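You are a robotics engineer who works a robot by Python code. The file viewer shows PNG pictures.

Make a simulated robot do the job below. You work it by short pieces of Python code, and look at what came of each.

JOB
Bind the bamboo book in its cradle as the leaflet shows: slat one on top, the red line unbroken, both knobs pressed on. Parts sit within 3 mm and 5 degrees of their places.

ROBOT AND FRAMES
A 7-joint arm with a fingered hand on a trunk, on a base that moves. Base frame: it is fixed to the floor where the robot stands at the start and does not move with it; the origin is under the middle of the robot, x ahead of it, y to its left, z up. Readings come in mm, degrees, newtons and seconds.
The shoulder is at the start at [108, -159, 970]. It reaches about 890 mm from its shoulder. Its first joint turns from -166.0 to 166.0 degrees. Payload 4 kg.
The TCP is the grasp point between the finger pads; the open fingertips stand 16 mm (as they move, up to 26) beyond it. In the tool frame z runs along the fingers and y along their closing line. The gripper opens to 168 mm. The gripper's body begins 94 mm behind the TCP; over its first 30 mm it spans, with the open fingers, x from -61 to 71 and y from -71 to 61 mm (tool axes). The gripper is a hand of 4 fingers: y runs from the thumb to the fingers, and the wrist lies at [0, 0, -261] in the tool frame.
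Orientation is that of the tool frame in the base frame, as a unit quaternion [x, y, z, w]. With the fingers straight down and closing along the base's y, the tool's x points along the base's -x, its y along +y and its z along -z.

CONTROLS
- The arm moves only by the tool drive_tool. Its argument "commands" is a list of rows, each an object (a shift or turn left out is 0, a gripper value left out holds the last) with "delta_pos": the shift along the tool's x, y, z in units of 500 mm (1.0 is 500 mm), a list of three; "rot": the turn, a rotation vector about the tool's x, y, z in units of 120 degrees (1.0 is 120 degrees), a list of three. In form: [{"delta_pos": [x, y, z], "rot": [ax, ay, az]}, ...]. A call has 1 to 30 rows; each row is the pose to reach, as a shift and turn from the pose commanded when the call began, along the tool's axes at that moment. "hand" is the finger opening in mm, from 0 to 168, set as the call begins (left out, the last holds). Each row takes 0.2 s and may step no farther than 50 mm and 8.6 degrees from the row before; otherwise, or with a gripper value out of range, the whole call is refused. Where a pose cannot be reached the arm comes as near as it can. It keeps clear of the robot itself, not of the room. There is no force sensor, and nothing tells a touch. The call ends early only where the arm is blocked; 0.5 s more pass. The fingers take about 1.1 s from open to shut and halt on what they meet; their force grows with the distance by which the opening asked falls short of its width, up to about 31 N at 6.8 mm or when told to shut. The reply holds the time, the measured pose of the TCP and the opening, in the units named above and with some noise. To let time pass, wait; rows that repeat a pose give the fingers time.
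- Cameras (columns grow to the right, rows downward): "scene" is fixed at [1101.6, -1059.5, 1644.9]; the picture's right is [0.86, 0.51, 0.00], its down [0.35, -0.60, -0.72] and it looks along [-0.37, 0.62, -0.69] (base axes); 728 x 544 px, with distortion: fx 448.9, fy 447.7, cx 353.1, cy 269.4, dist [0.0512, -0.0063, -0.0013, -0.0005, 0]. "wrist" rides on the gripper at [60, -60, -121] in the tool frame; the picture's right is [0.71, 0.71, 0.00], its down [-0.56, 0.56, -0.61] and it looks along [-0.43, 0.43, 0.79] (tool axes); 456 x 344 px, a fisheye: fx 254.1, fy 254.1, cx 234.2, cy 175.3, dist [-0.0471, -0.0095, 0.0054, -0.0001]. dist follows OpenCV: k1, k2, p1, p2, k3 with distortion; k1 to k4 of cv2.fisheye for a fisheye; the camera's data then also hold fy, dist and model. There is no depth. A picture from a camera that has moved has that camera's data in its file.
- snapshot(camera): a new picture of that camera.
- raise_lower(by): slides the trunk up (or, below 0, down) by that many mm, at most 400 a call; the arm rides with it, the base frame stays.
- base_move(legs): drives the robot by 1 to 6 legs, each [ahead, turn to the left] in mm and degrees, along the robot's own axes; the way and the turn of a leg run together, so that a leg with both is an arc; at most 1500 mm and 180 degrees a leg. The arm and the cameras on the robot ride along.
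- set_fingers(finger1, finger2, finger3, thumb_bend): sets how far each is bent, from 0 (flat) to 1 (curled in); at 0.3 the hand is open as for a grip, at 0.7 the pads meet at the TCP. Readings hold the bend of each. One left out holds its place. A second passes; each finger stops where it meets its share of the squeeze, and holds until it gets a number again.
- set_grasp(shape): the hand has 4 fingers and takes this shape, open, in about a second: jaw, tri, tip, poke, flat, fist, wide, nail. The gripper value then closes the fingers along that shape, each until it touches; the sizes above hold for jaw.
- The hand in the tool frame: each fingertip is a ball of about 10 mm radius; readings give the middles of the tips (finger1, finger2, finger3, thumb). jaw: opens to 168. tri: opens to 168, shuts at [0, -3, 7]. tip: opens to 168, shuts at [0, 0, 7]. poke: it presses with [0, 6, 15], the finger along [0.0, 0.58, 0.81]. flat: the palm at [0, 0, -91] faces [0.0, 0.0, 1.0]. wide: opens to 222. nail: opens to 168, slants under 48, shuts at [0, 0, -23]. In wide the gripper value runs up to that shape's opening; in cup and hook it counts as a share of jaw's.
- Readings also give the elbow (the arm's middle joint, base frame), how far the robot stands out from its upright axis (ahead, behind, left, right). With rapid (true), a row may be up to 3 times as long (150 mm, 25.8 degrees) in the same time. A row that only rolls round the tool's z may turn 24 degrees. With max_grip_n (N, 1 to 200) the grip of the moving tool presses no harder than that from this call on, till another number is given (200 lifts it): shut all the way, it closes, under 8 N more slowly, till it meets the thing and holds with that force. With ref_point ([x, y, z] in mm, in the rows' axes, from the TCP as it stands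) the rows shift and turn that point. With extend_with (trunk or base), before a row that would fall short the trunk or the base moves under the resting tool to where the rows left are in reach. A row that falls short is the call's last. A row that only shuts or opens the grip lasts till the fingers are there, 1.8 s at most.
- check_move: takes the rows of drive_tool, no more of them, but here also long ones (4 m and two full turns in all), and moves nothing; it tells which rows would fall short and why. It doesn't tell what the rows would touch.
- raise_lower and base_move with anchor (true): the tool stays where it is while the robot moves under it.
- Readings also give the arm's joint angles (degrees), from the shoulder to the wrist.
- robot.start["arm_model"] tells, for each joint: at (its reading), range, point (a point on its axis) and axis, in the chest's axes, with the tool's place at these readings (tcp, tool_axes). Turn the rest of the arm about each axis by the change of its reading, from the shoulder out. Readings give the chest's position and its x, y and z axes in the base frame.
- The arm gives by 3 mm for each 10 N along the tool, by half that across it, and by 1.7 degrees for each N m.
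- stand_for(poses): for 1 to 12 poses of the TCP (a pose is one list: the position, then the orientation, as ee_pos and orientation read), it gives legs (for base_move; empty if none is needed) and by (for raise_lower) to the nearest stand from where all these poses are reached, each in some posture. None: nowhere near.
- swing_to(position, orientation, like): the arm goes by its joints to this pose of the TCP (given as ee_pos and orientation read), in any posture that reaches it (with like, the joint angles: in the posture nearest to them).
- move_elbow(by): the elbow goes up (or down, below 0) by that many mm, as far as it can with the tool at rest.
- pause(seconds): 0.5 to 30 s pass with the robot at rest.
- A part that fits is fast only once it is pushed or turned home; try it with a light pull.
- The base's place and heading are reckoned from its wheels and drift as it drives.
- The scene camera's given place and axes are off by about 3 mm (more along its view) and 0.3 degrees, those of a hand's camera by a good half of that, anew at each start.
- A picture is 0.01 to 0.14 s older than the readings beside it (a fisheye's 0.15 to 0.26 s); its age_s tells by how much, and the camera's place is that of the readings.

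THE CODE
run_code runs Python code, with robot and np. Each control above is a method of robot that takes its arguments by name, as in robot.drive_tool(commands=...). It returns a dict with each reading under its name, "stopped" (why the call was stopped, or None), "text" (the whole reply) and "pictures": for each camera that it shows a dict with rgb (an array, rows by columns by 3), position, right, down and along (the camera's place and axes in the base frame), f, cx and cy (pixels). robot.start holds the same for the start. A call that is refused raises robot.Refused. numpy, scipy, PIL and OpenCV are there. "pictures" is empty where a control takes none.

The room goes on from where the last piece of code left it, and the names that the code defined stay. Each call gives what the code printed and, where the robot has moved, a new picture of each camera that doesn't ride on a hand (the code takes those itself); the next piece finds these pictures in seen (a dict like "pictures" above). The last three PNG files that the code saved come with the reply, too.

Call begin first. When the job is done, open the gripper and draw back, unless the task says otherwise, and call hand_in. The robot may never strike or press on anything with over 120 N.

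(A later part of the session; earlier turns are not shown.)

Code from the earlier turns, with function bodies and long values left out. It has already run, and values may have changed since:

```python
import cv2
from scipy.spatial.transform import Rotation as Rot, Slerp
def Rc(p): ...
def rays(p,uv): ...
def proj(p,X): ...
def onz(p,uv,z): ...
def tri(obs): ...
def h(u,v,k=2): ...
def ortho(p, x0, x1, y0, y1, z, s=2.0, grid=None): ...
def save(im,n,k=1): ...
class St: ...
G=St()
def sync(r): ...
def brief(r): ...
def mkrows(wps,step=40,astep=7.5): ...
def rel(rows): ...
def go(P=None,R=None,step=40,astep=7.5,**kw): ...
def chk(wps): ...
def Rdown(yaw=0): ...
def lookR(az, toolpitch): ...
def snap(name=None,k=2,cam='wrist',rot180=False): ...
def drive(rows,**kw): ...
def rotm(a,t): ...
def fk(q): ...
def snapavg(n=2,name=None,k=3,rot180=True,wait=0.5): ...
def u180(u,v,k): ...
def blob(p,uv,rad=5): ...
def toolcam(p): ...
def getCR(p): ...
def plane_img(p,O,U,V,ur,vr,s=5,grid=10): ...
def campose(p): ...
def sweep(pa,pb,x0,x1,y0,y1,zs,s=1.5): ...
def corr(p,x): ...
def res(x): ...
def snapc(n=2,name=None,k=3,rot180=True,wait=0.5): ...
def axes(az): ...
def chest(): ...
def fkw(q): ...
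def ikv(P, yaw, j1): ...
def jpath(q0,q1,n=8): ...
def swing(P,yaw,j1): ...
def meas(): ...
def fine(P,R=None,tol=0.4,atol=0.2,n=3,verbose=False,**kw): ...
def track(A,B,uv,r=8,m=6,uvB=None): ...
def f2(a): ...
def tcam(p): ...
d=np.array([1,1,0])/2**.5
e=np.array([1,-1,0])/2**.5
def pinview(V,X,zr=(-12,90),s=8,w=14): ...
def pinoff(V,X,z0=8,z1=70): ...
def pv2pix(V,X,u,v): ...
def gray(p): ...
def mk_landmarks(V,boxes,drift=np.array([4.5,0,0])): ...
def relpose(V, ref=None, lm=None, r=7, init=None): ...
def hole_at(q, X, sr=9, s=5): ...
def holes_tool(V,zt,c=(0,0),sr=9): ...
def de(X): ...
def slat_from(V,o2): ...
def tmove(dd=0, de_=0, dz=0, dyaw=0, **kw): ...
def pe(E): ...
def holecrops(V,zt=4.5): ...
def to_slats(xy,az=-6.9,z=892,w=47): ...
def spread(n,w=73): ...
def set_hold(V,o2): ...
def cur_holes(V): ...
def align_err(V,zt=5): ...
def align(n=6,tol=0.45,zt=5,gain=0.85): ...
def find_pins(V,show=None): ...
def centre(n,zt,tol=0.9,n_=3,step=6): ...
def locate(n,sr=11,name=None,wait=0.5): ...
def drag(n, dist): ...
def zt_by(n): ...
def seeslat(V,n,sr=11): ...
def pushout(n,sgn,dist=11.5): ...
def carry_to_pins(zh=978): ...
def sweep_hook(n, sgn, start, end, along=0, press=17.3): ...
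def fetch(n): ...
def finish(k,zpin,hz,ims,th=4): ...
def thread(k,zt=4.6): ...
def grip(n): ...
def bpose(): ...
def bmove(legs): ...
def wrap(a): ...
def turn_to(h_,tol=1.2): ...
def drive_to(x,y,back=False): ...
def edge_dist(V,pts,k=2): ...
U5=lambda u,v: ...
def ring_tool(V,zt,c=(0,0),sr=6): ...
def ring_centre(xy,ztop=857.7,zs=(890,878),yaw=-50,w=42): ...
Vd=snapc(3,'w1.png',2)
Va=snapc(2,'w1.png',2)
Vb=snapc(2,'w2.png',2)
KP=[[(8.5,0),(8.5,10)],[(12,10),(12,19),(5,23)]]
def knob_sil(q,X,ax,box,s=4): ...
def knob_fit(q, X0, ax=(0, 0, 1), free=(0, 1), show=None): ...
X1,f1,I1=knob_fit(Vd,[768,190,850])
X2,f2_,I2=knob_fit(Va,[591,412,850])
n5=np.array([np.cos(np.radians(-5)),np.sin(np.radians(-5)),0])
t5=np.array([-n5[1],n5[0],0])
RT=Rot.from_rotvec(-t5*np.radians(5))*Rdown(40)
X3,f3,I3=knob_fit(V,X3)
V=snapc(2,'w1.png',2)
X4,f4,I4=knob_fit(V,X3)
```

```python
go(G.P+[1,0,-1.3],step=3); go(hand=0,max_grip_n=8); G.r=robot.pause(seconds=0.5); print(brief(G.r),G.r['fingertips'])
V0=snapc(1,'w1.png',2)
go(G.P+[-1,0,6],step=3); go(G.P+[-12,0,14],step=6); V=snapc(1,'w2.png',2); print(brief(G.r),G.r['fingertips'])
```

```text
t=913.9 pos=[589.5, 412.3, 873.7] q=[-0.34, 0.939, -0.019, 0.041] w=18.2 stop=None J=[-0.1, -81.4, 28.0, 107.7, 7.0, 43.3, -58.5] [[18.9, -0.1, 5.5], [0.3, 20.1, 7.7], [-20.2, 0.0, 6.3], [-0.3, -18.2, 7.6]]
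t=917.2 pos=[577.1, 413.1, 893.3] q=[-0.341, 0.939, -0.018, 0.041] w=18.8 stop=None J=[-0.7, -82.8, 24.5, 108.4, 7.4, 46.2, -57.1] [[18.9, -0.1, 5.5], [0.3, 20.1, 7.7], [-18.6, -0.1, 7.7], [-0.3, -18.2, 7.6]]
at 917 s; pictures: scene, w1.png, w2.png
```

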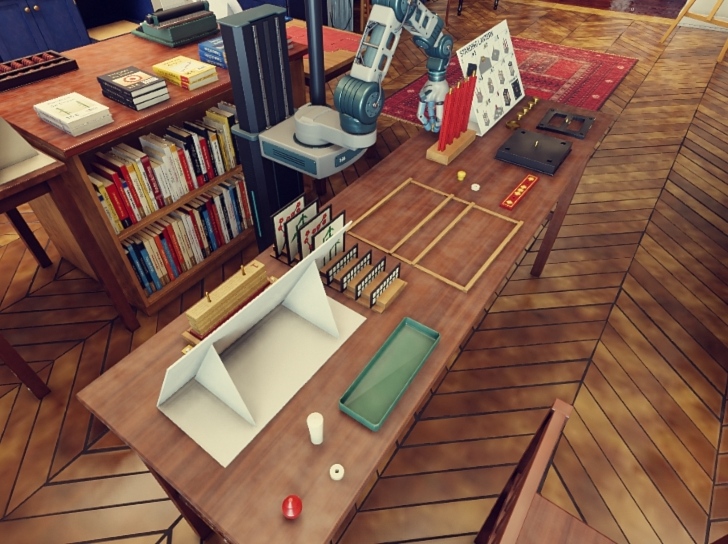

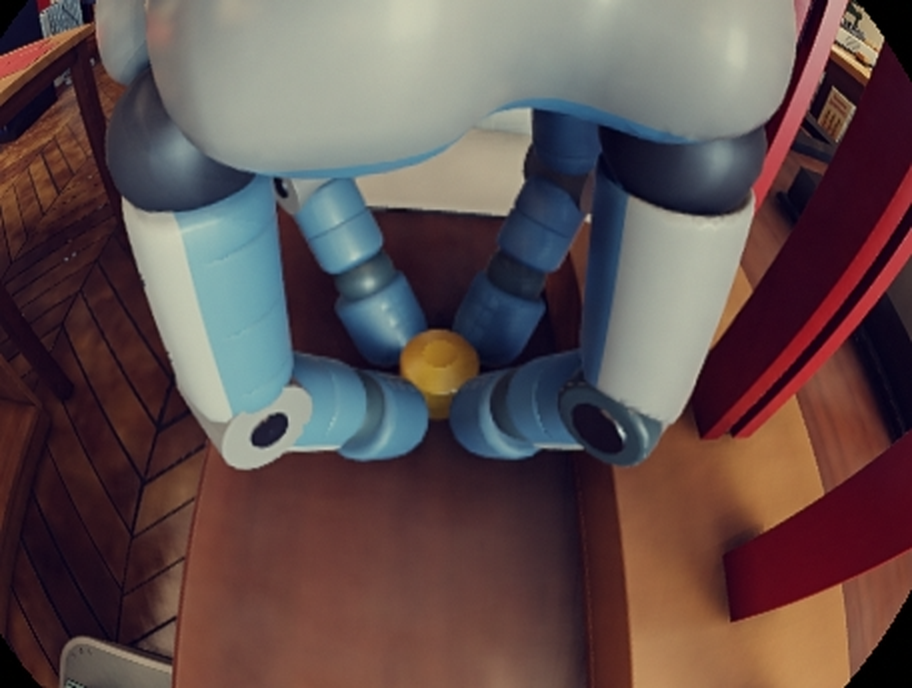

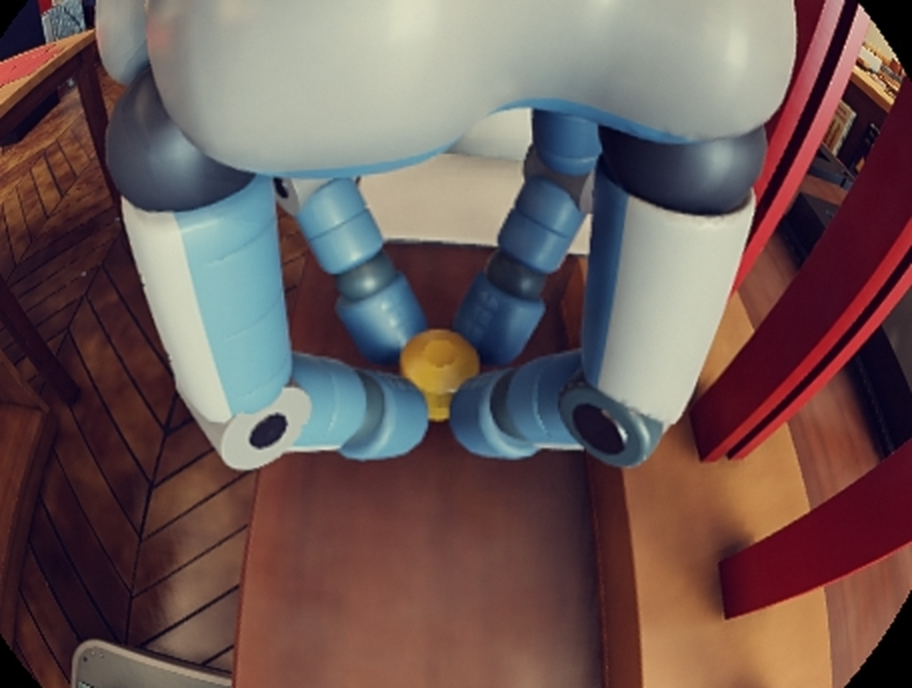

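```python
drive(mkrows([([560,400,915],None),([548,300,960],Rdown(40)),([560,180,985],None),([640,100,985],Rdown(20)),([700,-70,930],Rdown(-30)),([700,-70,890],None)],22,5))
V=snapc(2,'w1.png',2); print(brief(G.r),G.r['fingertips'],V['tcp'][0])
X,f_,I=knob_fit(tcam(V),[0,0,22.5],(0,0,-1),(0,1)); print(de(X),f_); save(I,'o.png')
```

```text
t=925.1 pos=[698.5, -71.1, 891.6] q=[0.26, 0.966, 0.001, -0.001] w=17.7 stop=None J=[50.7, -56.6, 12.5, 127.1, -0.1, 40.7, -59.2] [[18.9, -0.1, 5.5], [0.3, 20.1, 7.7], [-18.6, -0.1, 7.7], [-0.3, -18.2, 7.6]] [698.4 -71.8 892.1]
[[0.26, -10.3, 22.5]] 143.67419427901757
at 925 s; pictures: scene, w1.png, o.png
```

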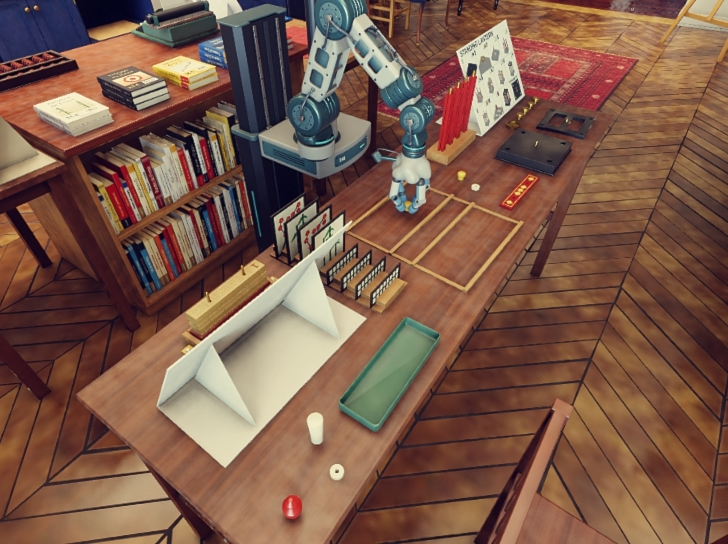

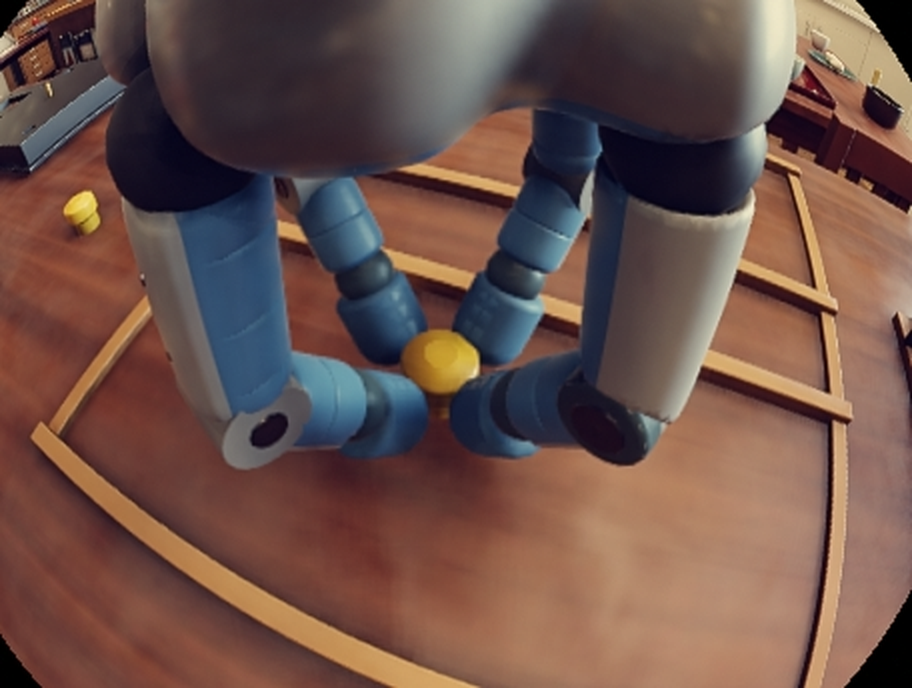

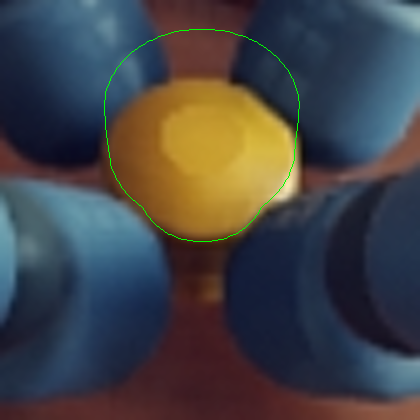

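```python
go([700,-70,876],step=5); go([700,-70,870.3],step=2); V0=snapc(1); print(brief(G.r),V0['tcp'][0])
go(hand=44); V1=snapc(1,'w1.png',2); go([700,-70,925],step=12); V=snapc(2,'w2.png',2)
X,f_,I=knob_fit(V,[699,-71,850]); print(X,f_); save(I,'o.png'); K2=X
```

```text
t=927.8 pos=[699.5, -70.7, 874.2] q=[0.26, 0.966, 0.001, -0.002] w=17.8 stop=None J=[50.5, -56.3, 15.5, 127.7, -0.1, 36.9, -59.3] [700.1 -70.5 873.1]
[702.8 -70.1 850. ] 40.91148745990304
at 931 s; pictures: scene, w1.png, w2.png, o.png
```

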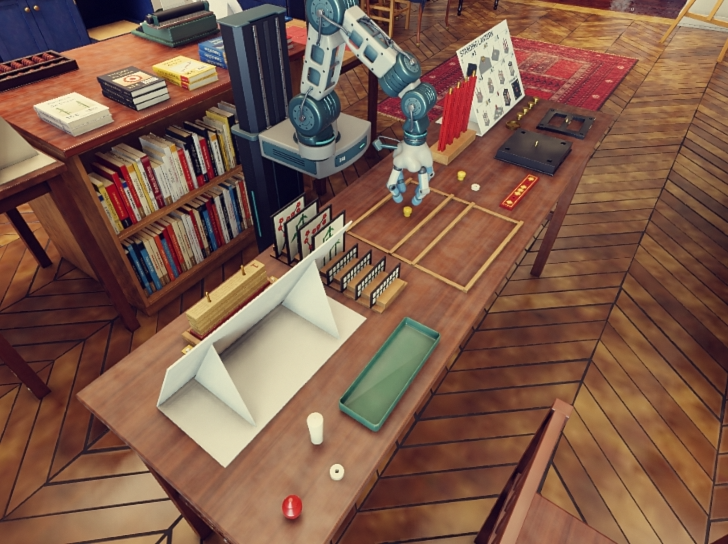

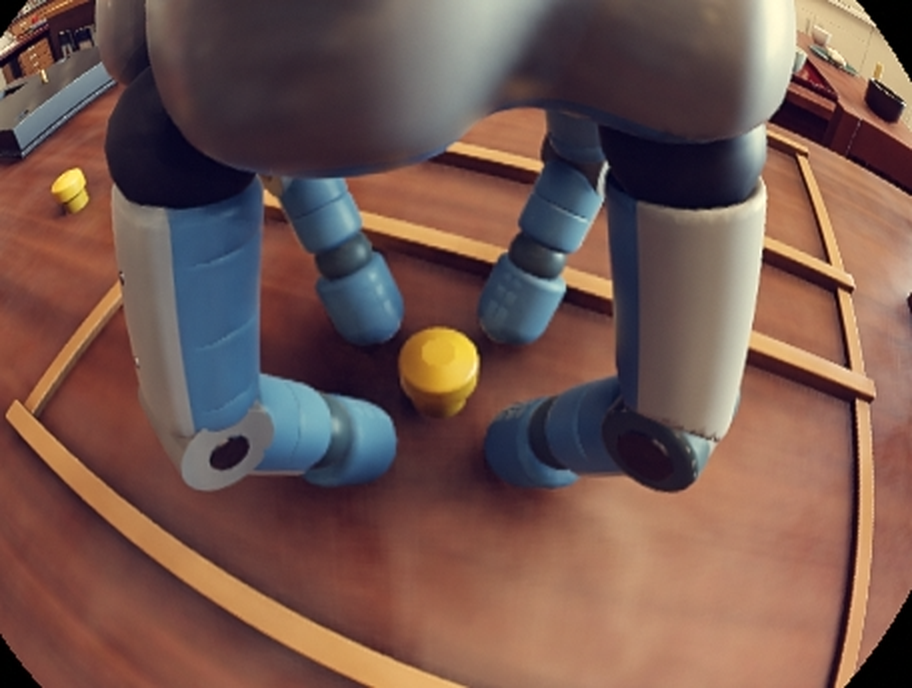

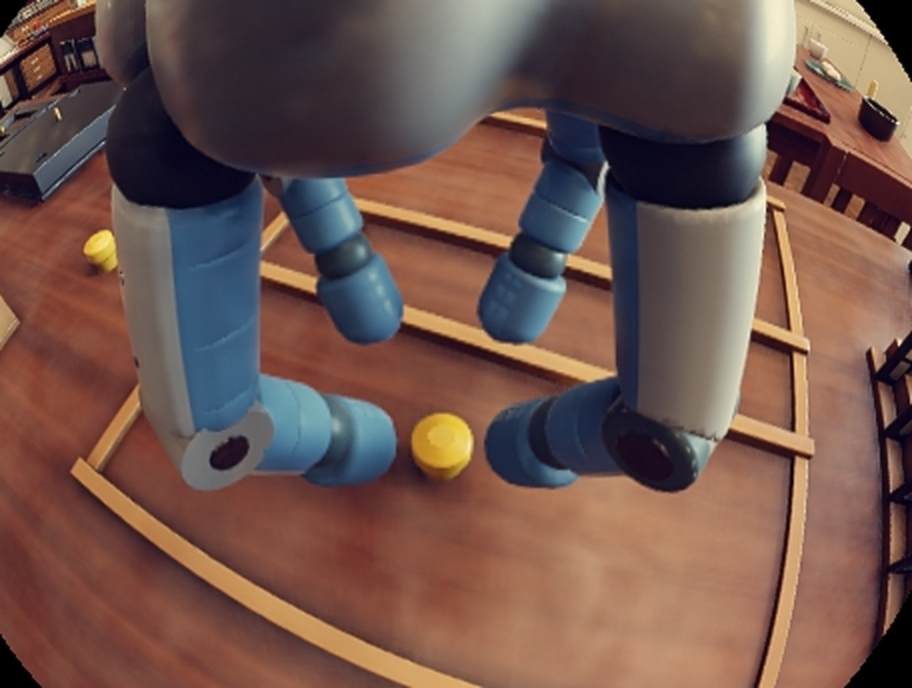

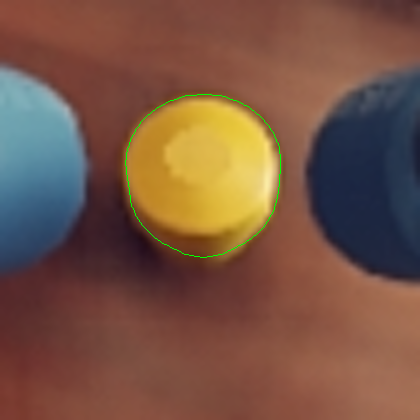

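```python
drive(mkrows([([720,-50,945],None),([860,100,935],Rdown(10)),([953,203,915],Rdown(37)),([953,203,897],None)],30,6),hand=86,max_grip_n=15)
V=snapc(3,'w1.png',2); print(brief(G.r),V['tcp'][0])
zt=V['tcp'][0][2]-860
o,o2,sc=holes_tool(V,zt,sr=5); print(zt,de(o),de(o2),sc); print(slat_from(V,o2))
save(plane_img(tcam(V),[0,0,zt],-d,e,(-40,40),(-120,120),4,10),'o.png')
```

```text
t=935.2 pos=[952.8, 202.3, 896.5] q=[-0.318, 0.948, -0.001, 0.002] w=85.5 stop=None J=[7.0, -32.0, 55.2, 54.0, 0.3, 70.6, -107.6] [954.3 201.8 897.2]
37.22021367358752 [[0.46, 47.92, 37.22], [0.29, -50.51, 37.22]] [[0.48, 47.33, 39.74], [0.31, -52.67, 39.74]] [(0.96, np.float32(7.2)), (0.96, np.float32(6.6))]
(array([953. , 205.7, 857.3]), np.float64(81.90169356693741))
at 935 s; pictures: scene, w1.png, o.png
```

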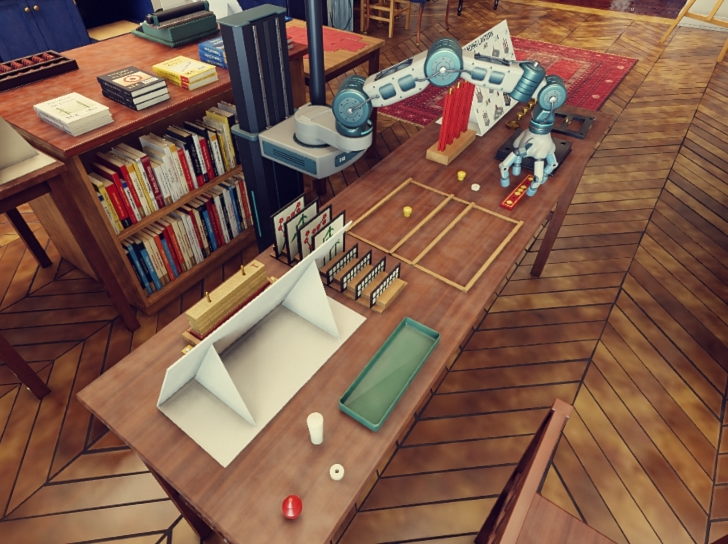

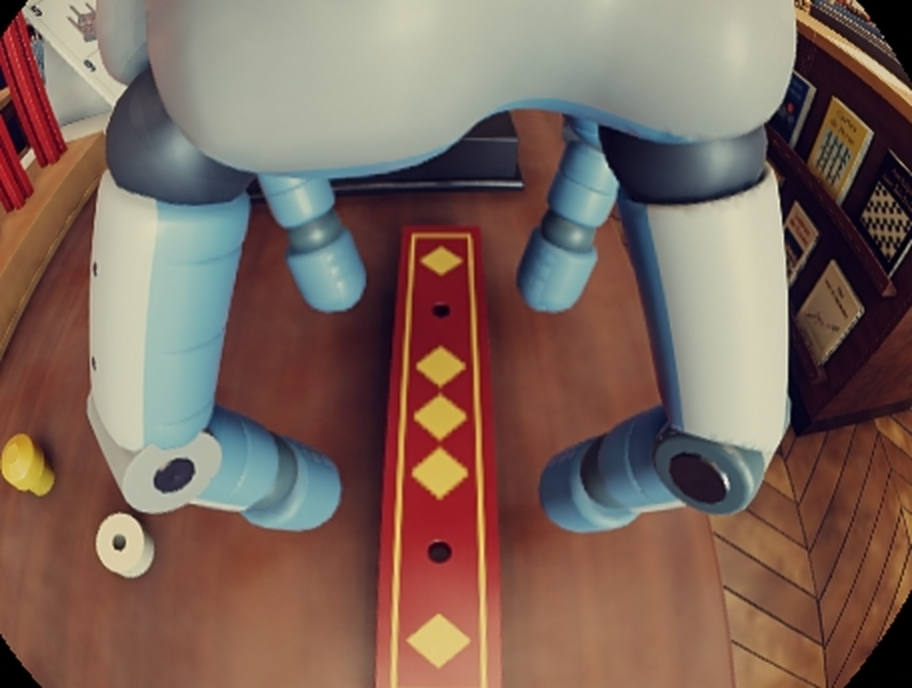

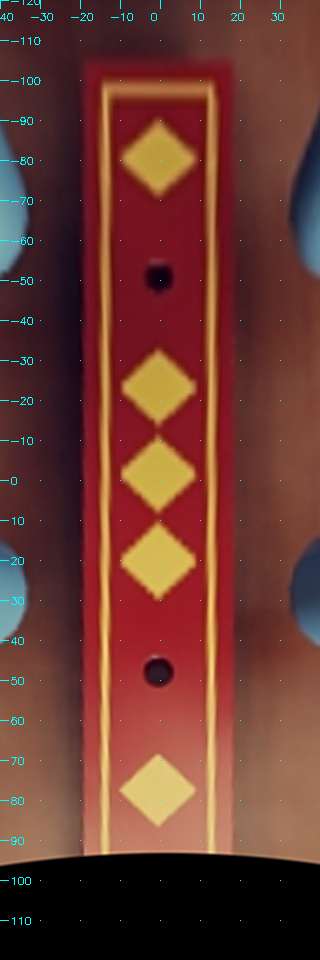

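```python
go([952.6,205.7,880],Rdown(36.9),step=8,hand=78); V=snapc(2); zt=V['tcp'][0][2]-858; o,o2,sc=holes_tool(V,zt,sr=5); print(zt,de(o2),sc,slat_from(V,o2))
c,az=slat_from(V,o2)
go([c[0],c[1],866.3],step=4); V=snapc(2); zt=V['tcp'][0][2]-858; o,o2,sc=holes_tool(V,zt,sr=5); print(zt,de(o2),sc,brief(G.r),G.r['fingertips'])
go(hand=0,max_grip_n=12); G.r=robot.pause(seconds=0.5); V0=snapc(1,'w1.png',2); o,o2,sc=holes_tool(V0,9,sr=5); print(de(o2),sc,brief(G.r),G.r['fingertips'])
go(G.P+[0,0,7],step=3)
for i in range(3):
    V=snapc(1,'w2.png',2,wait=0.5 if i==0 else 1.5); o,o2,sc=holes_tool(V,9,sr=5); print(G.r['t'],de(o2),sc,G.r['width'],G.r['fingertips'])
```

```text
23.415825108436366 [[-0.6, 49.56, 24.13], [-0.73, -50.44, 24.13]] [(0.96, np.float32(7.3)), (0.95, np.float32(6.8))] (array([953.3, 206. , 855.9]), np.float64(81.82729274679724))
9.755457028049364 [[0.02, 50.07, 10.81], [-0.18, -49.93, 10.81]] [(0.95, np.float32(7.3)), (0.97, np.float32(7.0))] t=938.3 pos=[954.6, 205.1, 869.4] q=[-0.318, 0.948, -0.001, 0.002] w=77.4 stop=None J=[8.9, -34.7, 58.9, 53.0, 0.3, 67.9, -106.8] [[47.7, 0.1, 6.2], [0.5, 47.4, 7.0], [-48.4, -0.4, 6.8], [0.5, -48.8, 7.3]]
[[1.22, 51.04, 14.31], [0.16, -48.96, 14.31]] [(0.96, np.float32(7.0)), (0.92, np.float32(6.7))] t=940.8 pos=[953.6, 204.8, 872.6] q=[-0.318, 0.948, 0.0, 0.005] w=50.2 stop=None J=[8.9, -34.8, 58.5, 53.0, 0.4, 68.0, -106.8] [[31.9, -0.5, 5.1], [-0.2, 31.0, 5.9], [-30.6, -0.1, 4.7], [-0.1, -30.8, 5.6]]
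942.1 [[1.21, 50.99, 14.77], [0.09, -49.0, 14.77]] [(0.96, np.float32(6.9)), (0.9, np.float32(6.8))] 49.5 [[31.9, -0.5, 5.1], [-0.2, 31.0, 5.9], [-31.2, 0.2, 6.5], [-0.1, -30.8, 5.6]]
943.6 [[1.22, 51.02, 14.7], [0.14, -48.98, 14.7]] [(0.97, np.float32(7.0)), (0.91, np.float32(6.8))] 49.5 [[31.9, -0.5, 5.1], [-0.2, 31.0, 5.9], [-31.2, 0.2, 6.5], [-0.1, -30.8, 5.6]]
945.1 [[1.23, 51.01, 14.72], [0.1, -48.99, 14.72]] [(0.97, np.float32(7.0)), (0.9, np.float32(6.8))] 49.5 [[31.9, -0.5, 5.1], [-0.2, 31.0, 5.9], [-31.2, 0.2, 6.5], [-0.1, -30.8, 5.6]]
at 945 s; pictures: scene, w1.png, w2.png
```

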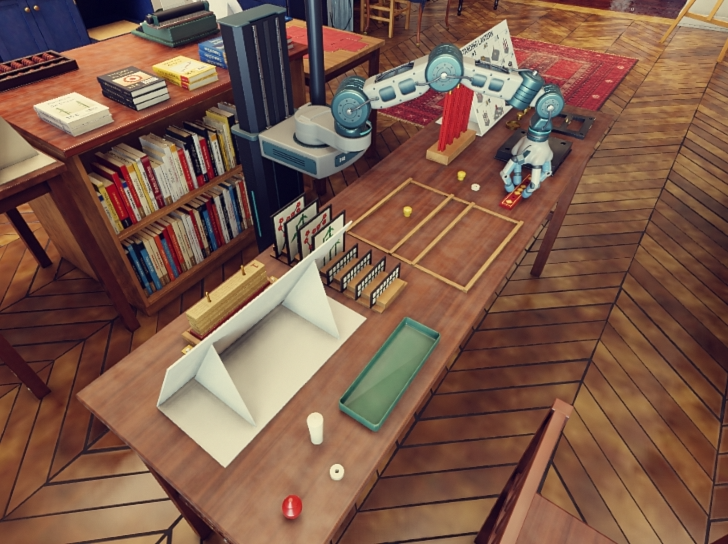

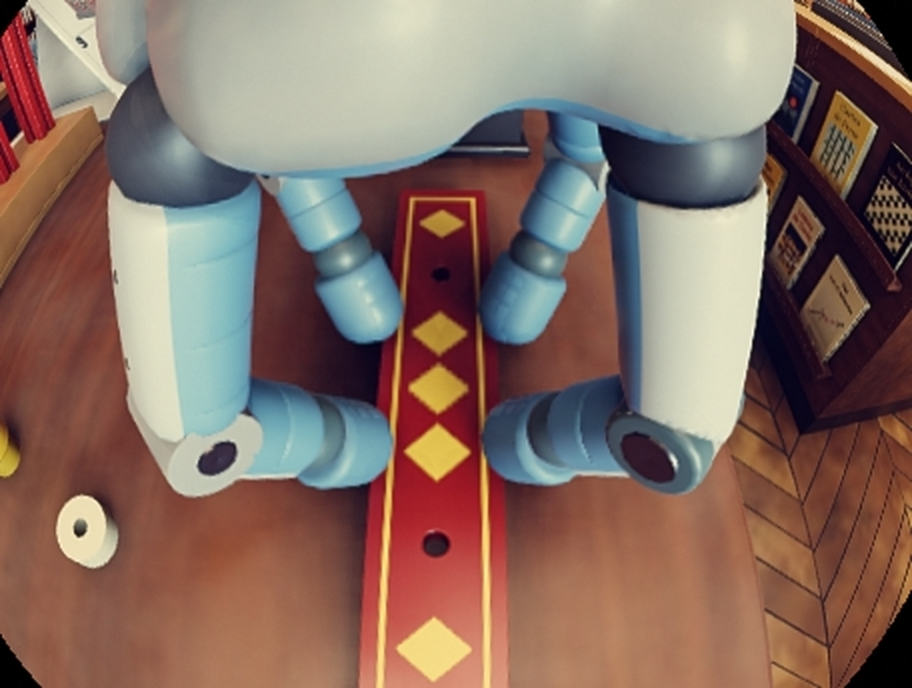

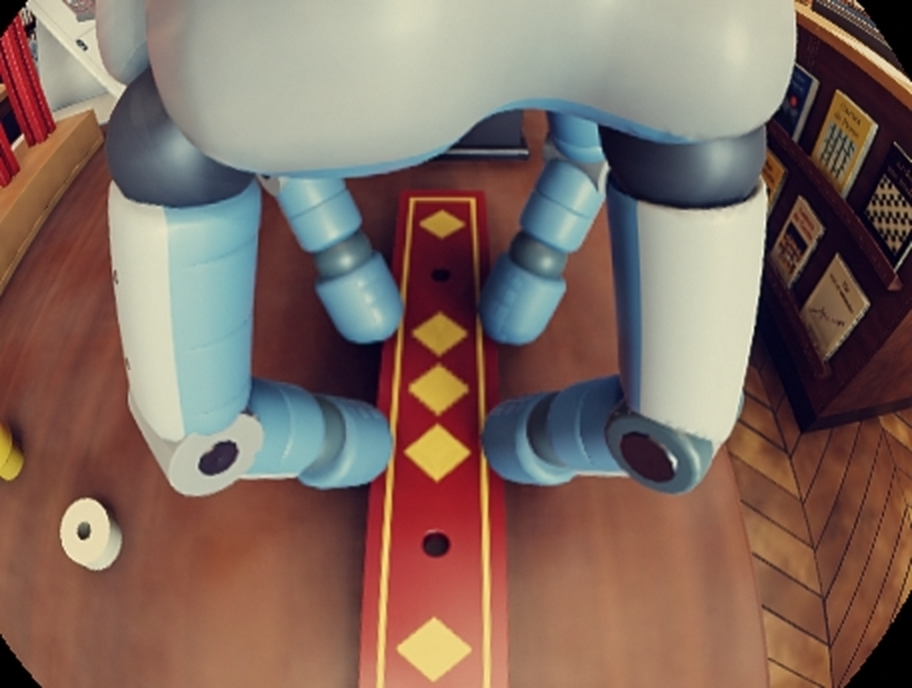

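```python
go(hand=80); go([*G.P[:2],910],step=10); go([860,150,960],Rdown(0),step=25,hand=120)
V=snapc(2,'w1.png',2); print(brief(G.r))
im1=ortho(V,680,1080,-40,400,850,1.6,20)
go([880,120,960],Rdown(-50),step=25); V=snapc(2)
save(np.hstack([im1,ortho(V,680,1080,-40,400,850,1.6,20)]),'o.png')
```

```text
t=949.3 pos=[859.1, 148.9, 962.1] q=[0.001, 1.0, 0.001, 0.001] w=119.8 stop=None J=[21.6, -48.3, 30.2, 84.0, 0.1, 65.6, -68.5]
at 952 s; pictures: scene, w1.png, o.png
```

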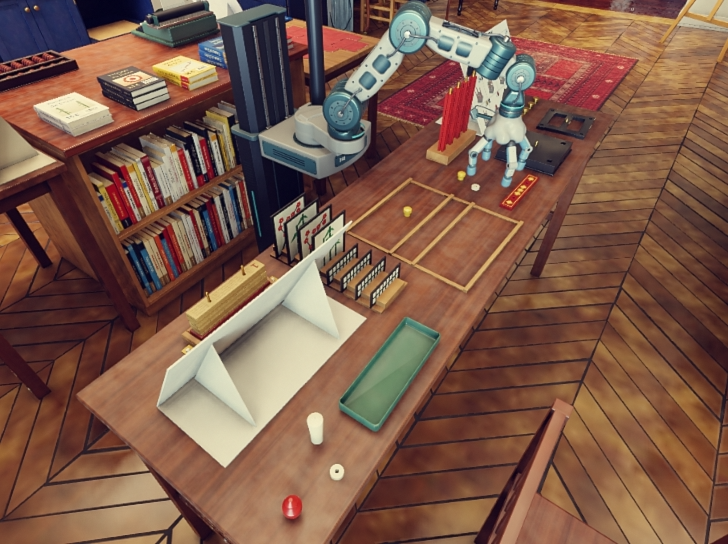

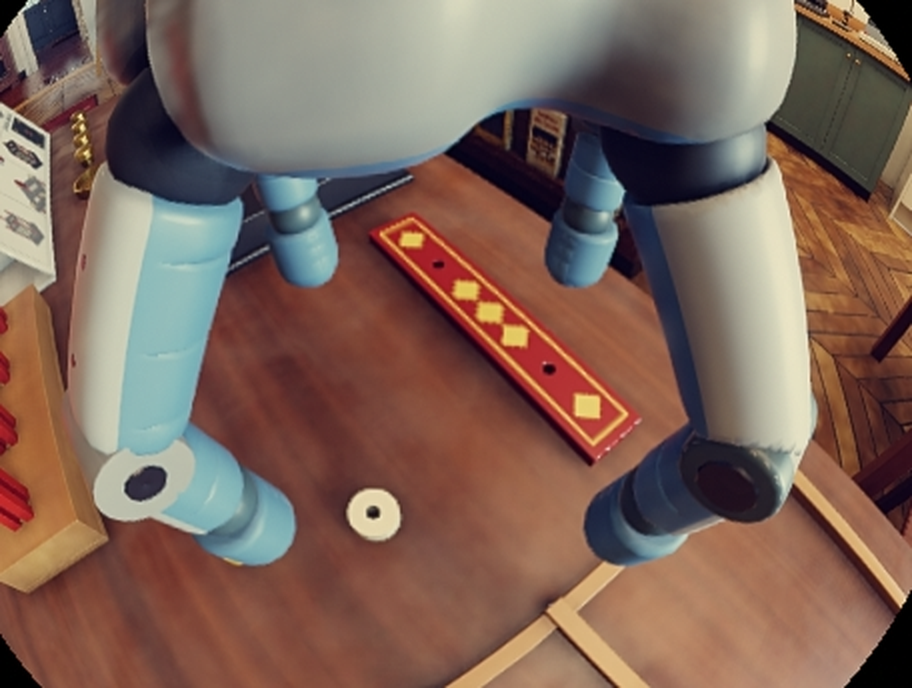

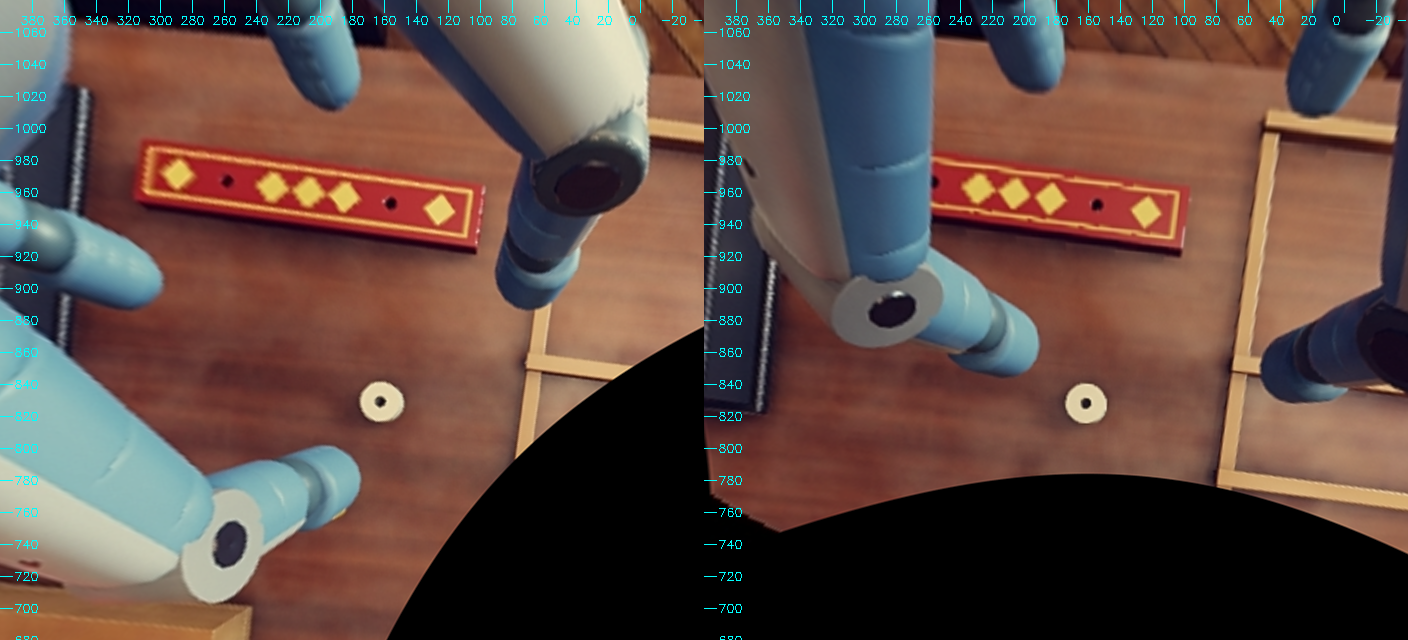

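```python
go([828,160,940],Rdown(-94),step=25)
G.r=robot.set_grasp(shape='nail'); go(hand=36,max_grip_n=20); G.r=robot.pause(seconds=0.5)
P,V=ring_centre((828,160),857.7,zs=(880,860),yaw=-94,w=36)
print(P,brief(G.r),G.r['fingertips']); save(V['rgb'][::-1,::-1].copy(),'w1.png',2)
```

```text
880 [[0.82, 1.66, 23.21]] 0.97 6.35 [-0.75, -0.7, 0.91] [-1.7, -1.2, 1.9]
860 [[0.57, 0.2, 3.81]] 0.97 6.38 [-0.82, -0.72, 1.51] [-1.33, -0.79, 2.6]
[827.8 162.3] t=961.0 pos=[826.2, 161.0, 862.6] q=[0.73, 0.683, 0.0, -0.001] w=36.3 stop=None J=[14.7, -42.7, 32.5, 102.3, 0.1, 45.1, 26.5] [[123.6, 0.0, -12.3], [0.0, 26.5, -23.9], [-124.2, 0.2, -11.3], [0.1, -27.1, -24.1]]
at 961 s; pictures: scene, w1.png
```

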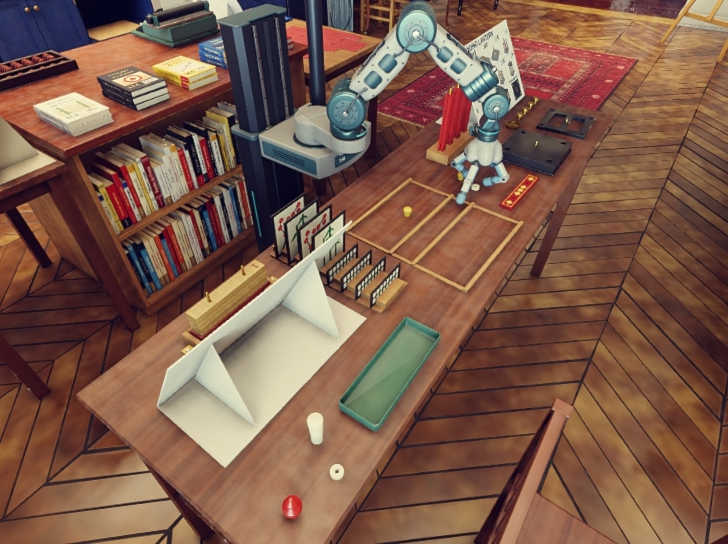

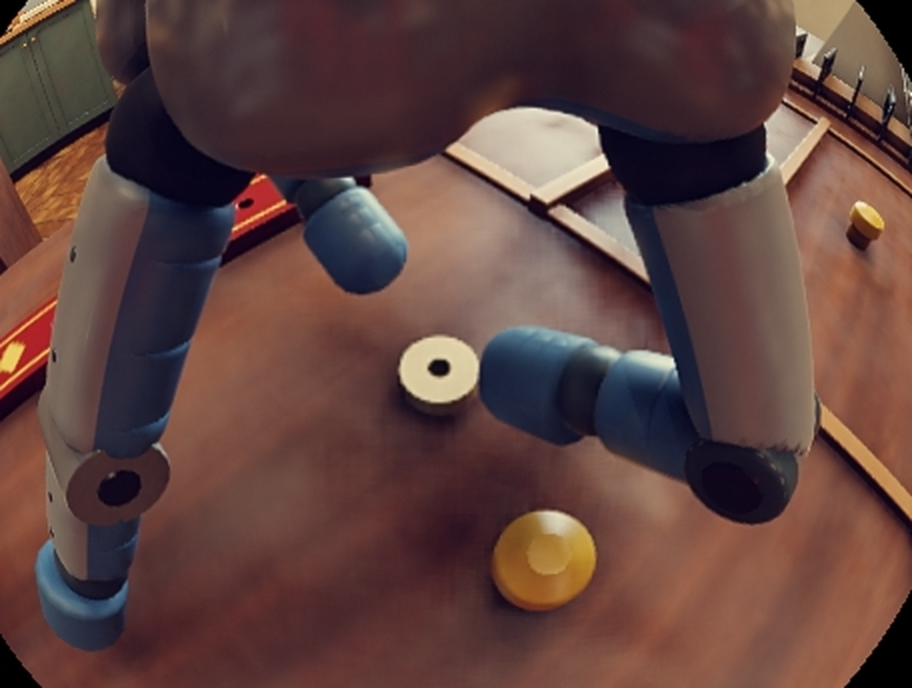

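```python
go([*P,850],step=4,max_grip_n=5)
for z in (847,845,843,841,839,837):
    go([*P,z],step=2); V=snapc(1,wait=0.3); print(z,f2(V['tcp'][0]-G.P),f2(V['ee'][0]-G.P),G.r['fingertips'])
    if V['ee'][0][2]-z>6.5: break
save(V['rgb'][::-1,::-1].copy(),'w1.png',2)
```

```text
Traceback (most recent call last):
  File "code129", line 3, in <module>
    go([*P,z],step=2); V=snapc(1,wait=0.3); print(z,f2(V['tcp'][0]-G.P),f2(V['ee'][0]-G.P),G.r['fingertips'])
                         ~~~~~^^^^^^^^^^^^
  File "code27", line 3, in snapc
    p=snapavg(n,name,k,rot180,wait); p['raw']={k_:p[k_].copy() for k_ in ('position','right','down','along')}
  File "code15", line 3, in snapavg
    if wait: G.r=robot.pause(seconds=wait)
                 ~~~~~~~~~~~^^^^^^^^^^^^^^
Refused: 0.3 is not a number from 0.5 to 30
at 963 s; pictures: scene
```

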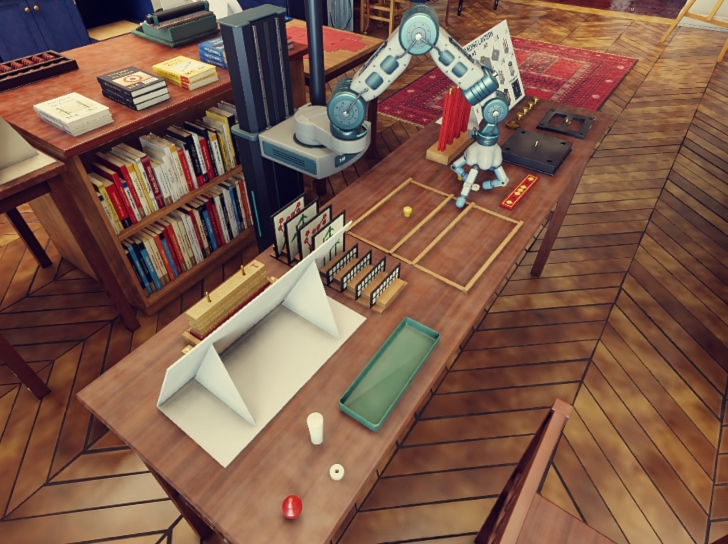

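```python
for z in (847,845,843,841,839,837):
    go([*P,z],step=2); V=snapc(2,wait=0.5); print(z,f2(V['tcp'][0]-G.P),f2(V['ee'][0]-G.P),G.r['fingertips'])
    if V['ee'][0][2]-z>6.5: break
save(V['rgb'][::-1,::-1].copy(),'w1.png',2)
```

```text
847 [0.03, -0.81, 1.26] [0.58, -1.11, 3.3] [[123.6, 0.0, -12.3], [0.0, 26.5, -23.9], [-124.2, 0.2, -11.3], [0.1, -27.1, -24.1]]
845 [-1.09, 0.13, 1.08] [-0.12, -0.61, 1.9] [[123.6, 0.0, -12.3], [0.0, 26.5, -23.9], [-124.2, 0.2, -11.3], [0.1, -27.1, -24.1]]
843 [-0.01, -0.32, 2.54] [-0.02, 0.09, 1.7] [[124.8, 0.1, -14.0], [0.0, 26.5, -23.9], [-125.1, 0.3, -14.0], [0.1, -27.1, -24.1]]
841 [-0.78, 1.13, 2.29] [-1.02, -1.11, 3.7] [[125.7, 0.3, -14.1], [0.0, 26.5, -23.9], [-125.1, -0.1, -13.8], [0.1, -27.1, -24.1]]
839 [0.07, 0.71, 4.12] [0.28, -0.11, 3.8] [[124.7, 0.7, -14.6], [0.0, 26.5, -23.9], [-125.1, -0.1, -13.8], [0.1, -27.1, -24.1]]
837 [0.01, 0.51, 6.08] [0.28, -0.31, 5.7] [[124.8, -0.2, -13.0], [0.0, 26.5, -23.9], [-125.1, -0.1, -13.8], [0.1, -27.1, -24.1]]
at 969 s; pictures: scene, w1.png
```

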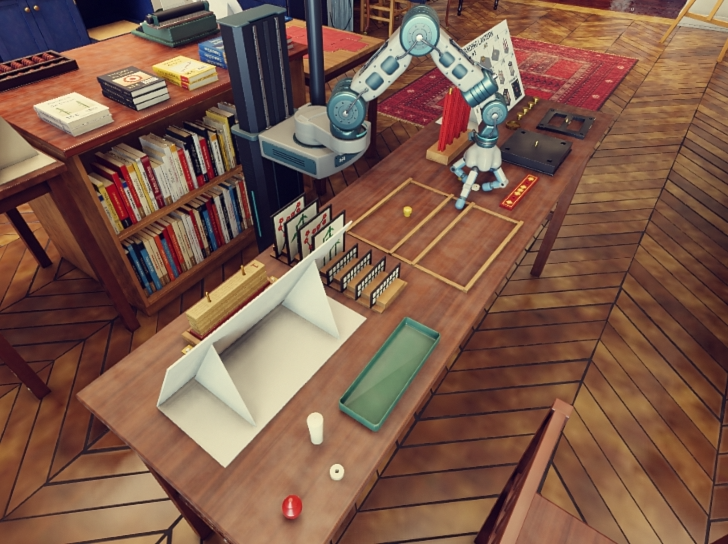

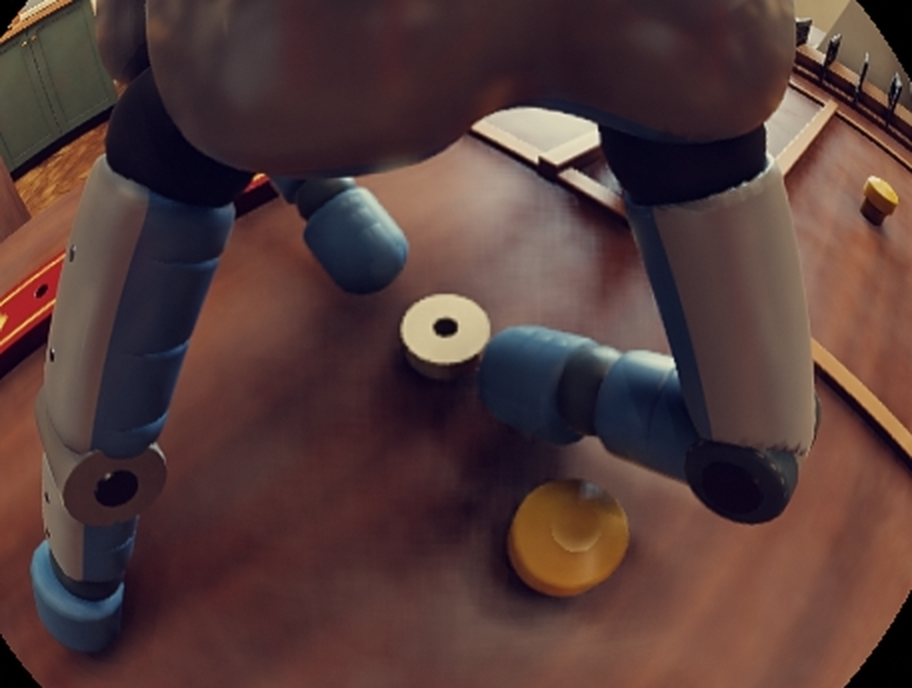

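```python
go([*P,839],step=2); go(hand=0,max_grip_n=5); G.r=robot.pause(seconds=1); V0=snapc(1,'w1.png',2); print(brief(G.r),G.r['fingertips'],V0['tcp'][0])
go([*P,855],step=8); V=snapc(1,'w2.png',2); print(brief(G.r),G.r['fingertips'],V['tcp'][0])
```

```text
t=972.7 pos=[827.7, 161.5, 845.4] q=[0.729, 0.684, 0.002, 0.0] w=13.1 stop=None J=[14.4, -42.4, 35.0, 102.3, -0.1, 42.5, 26.6] [[122.2, -0.2, -11.9], [0.1, 16.0, -23.1], [-124.2, -0.1, -13.2], [0.0, -15.9, -23.9]] [827.7 162.4 843.5]
t=974.0 pos=[828.5, 160.1, 857.7] q=[0.73, 0.683, 0.001, 0.0] w=12.8 stop=None J=[14.3, -42.3, 33.2, 102.3, 0.1, 44.5, 26.5] [[108.3, 0.5, 0.7], [0.1, 16.0, -23.1], [-106.8, -0.3, 0.4], [0.0, -15.9, -23.9]] [827.3 162.2 856.9]
at 974 s; pictures: scene, w1.png, w2.png
```

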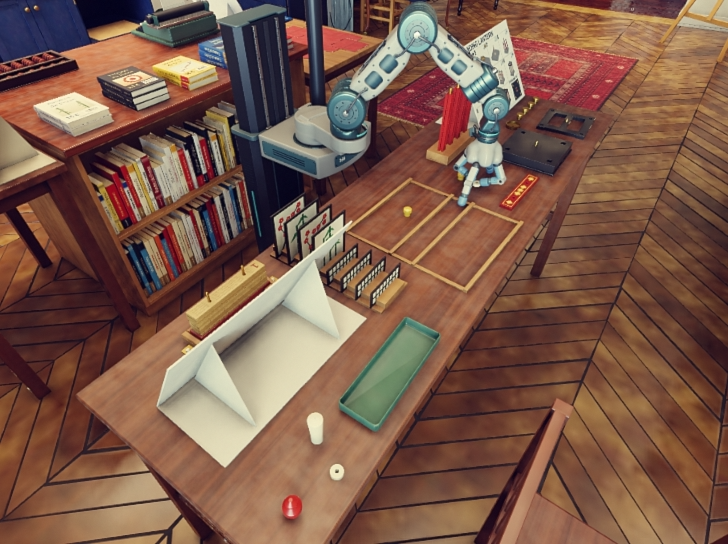

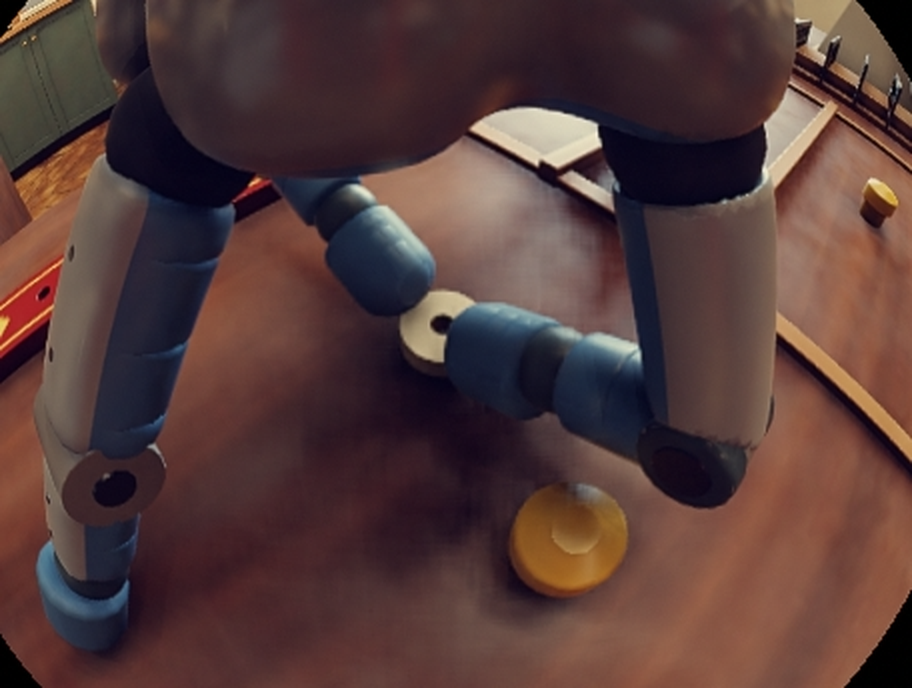

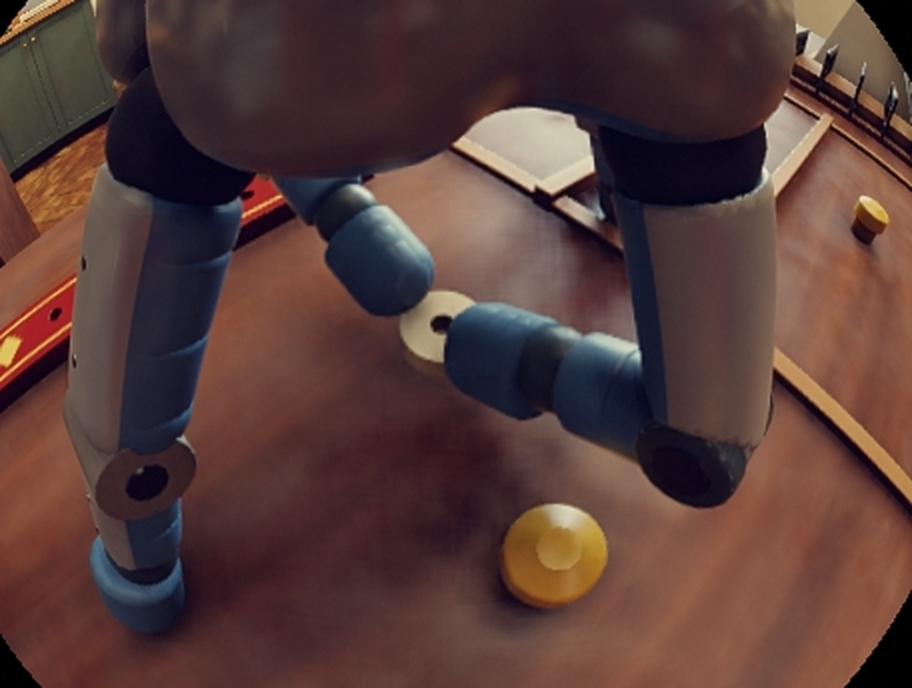

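```python
ia=ortho(V0,740,900,-20,120,858,3,20); ib=ortho(V,740,900,-20,120,858,3,20)
go([*P,863],step=8); print(G.r['fingertips']); go([*P,871],step=8); print(G.r['fingertips']); go([*P,885],step=8)
V=snapc(2,'w2.png',2); print(brief(G.r),G.r['fingertips'],V['tcp'][0])
save(np.hstack([ia,ib,ortho(V,740,900,-20,120,858,3,20)]),'o.png')
```

```text
[[102.8, 0.6, 1.7], [-0.3, 17.2, -22.6], [-102.9, -0.3, 2.8], [0.6, -15.0, -22.7]]
[[103.1, 0.4, 3.2], [-0.3, 17.2, -22.6], [-101.6, -0.5, 3.0], [0.6, -15.0, -22.7]]
t=976.5 pos=[828.0, 162.2, 887.9] q=[0.73, 0.684, 0.0, 0.0] w=12.7 stop=None J=[14.0, -41.9, 29.3, 101.6, 0.1, 49.1, 26.4] [[101.8, 0.7, 3.3], [-0.3, 17.2, -22.6], [-101.6, -0.5, 3.0], [0.6, -15.0, -22.7]] [827.2 162.  888.3]
at 976 s; pictures: scene, w2.png, o.png
```

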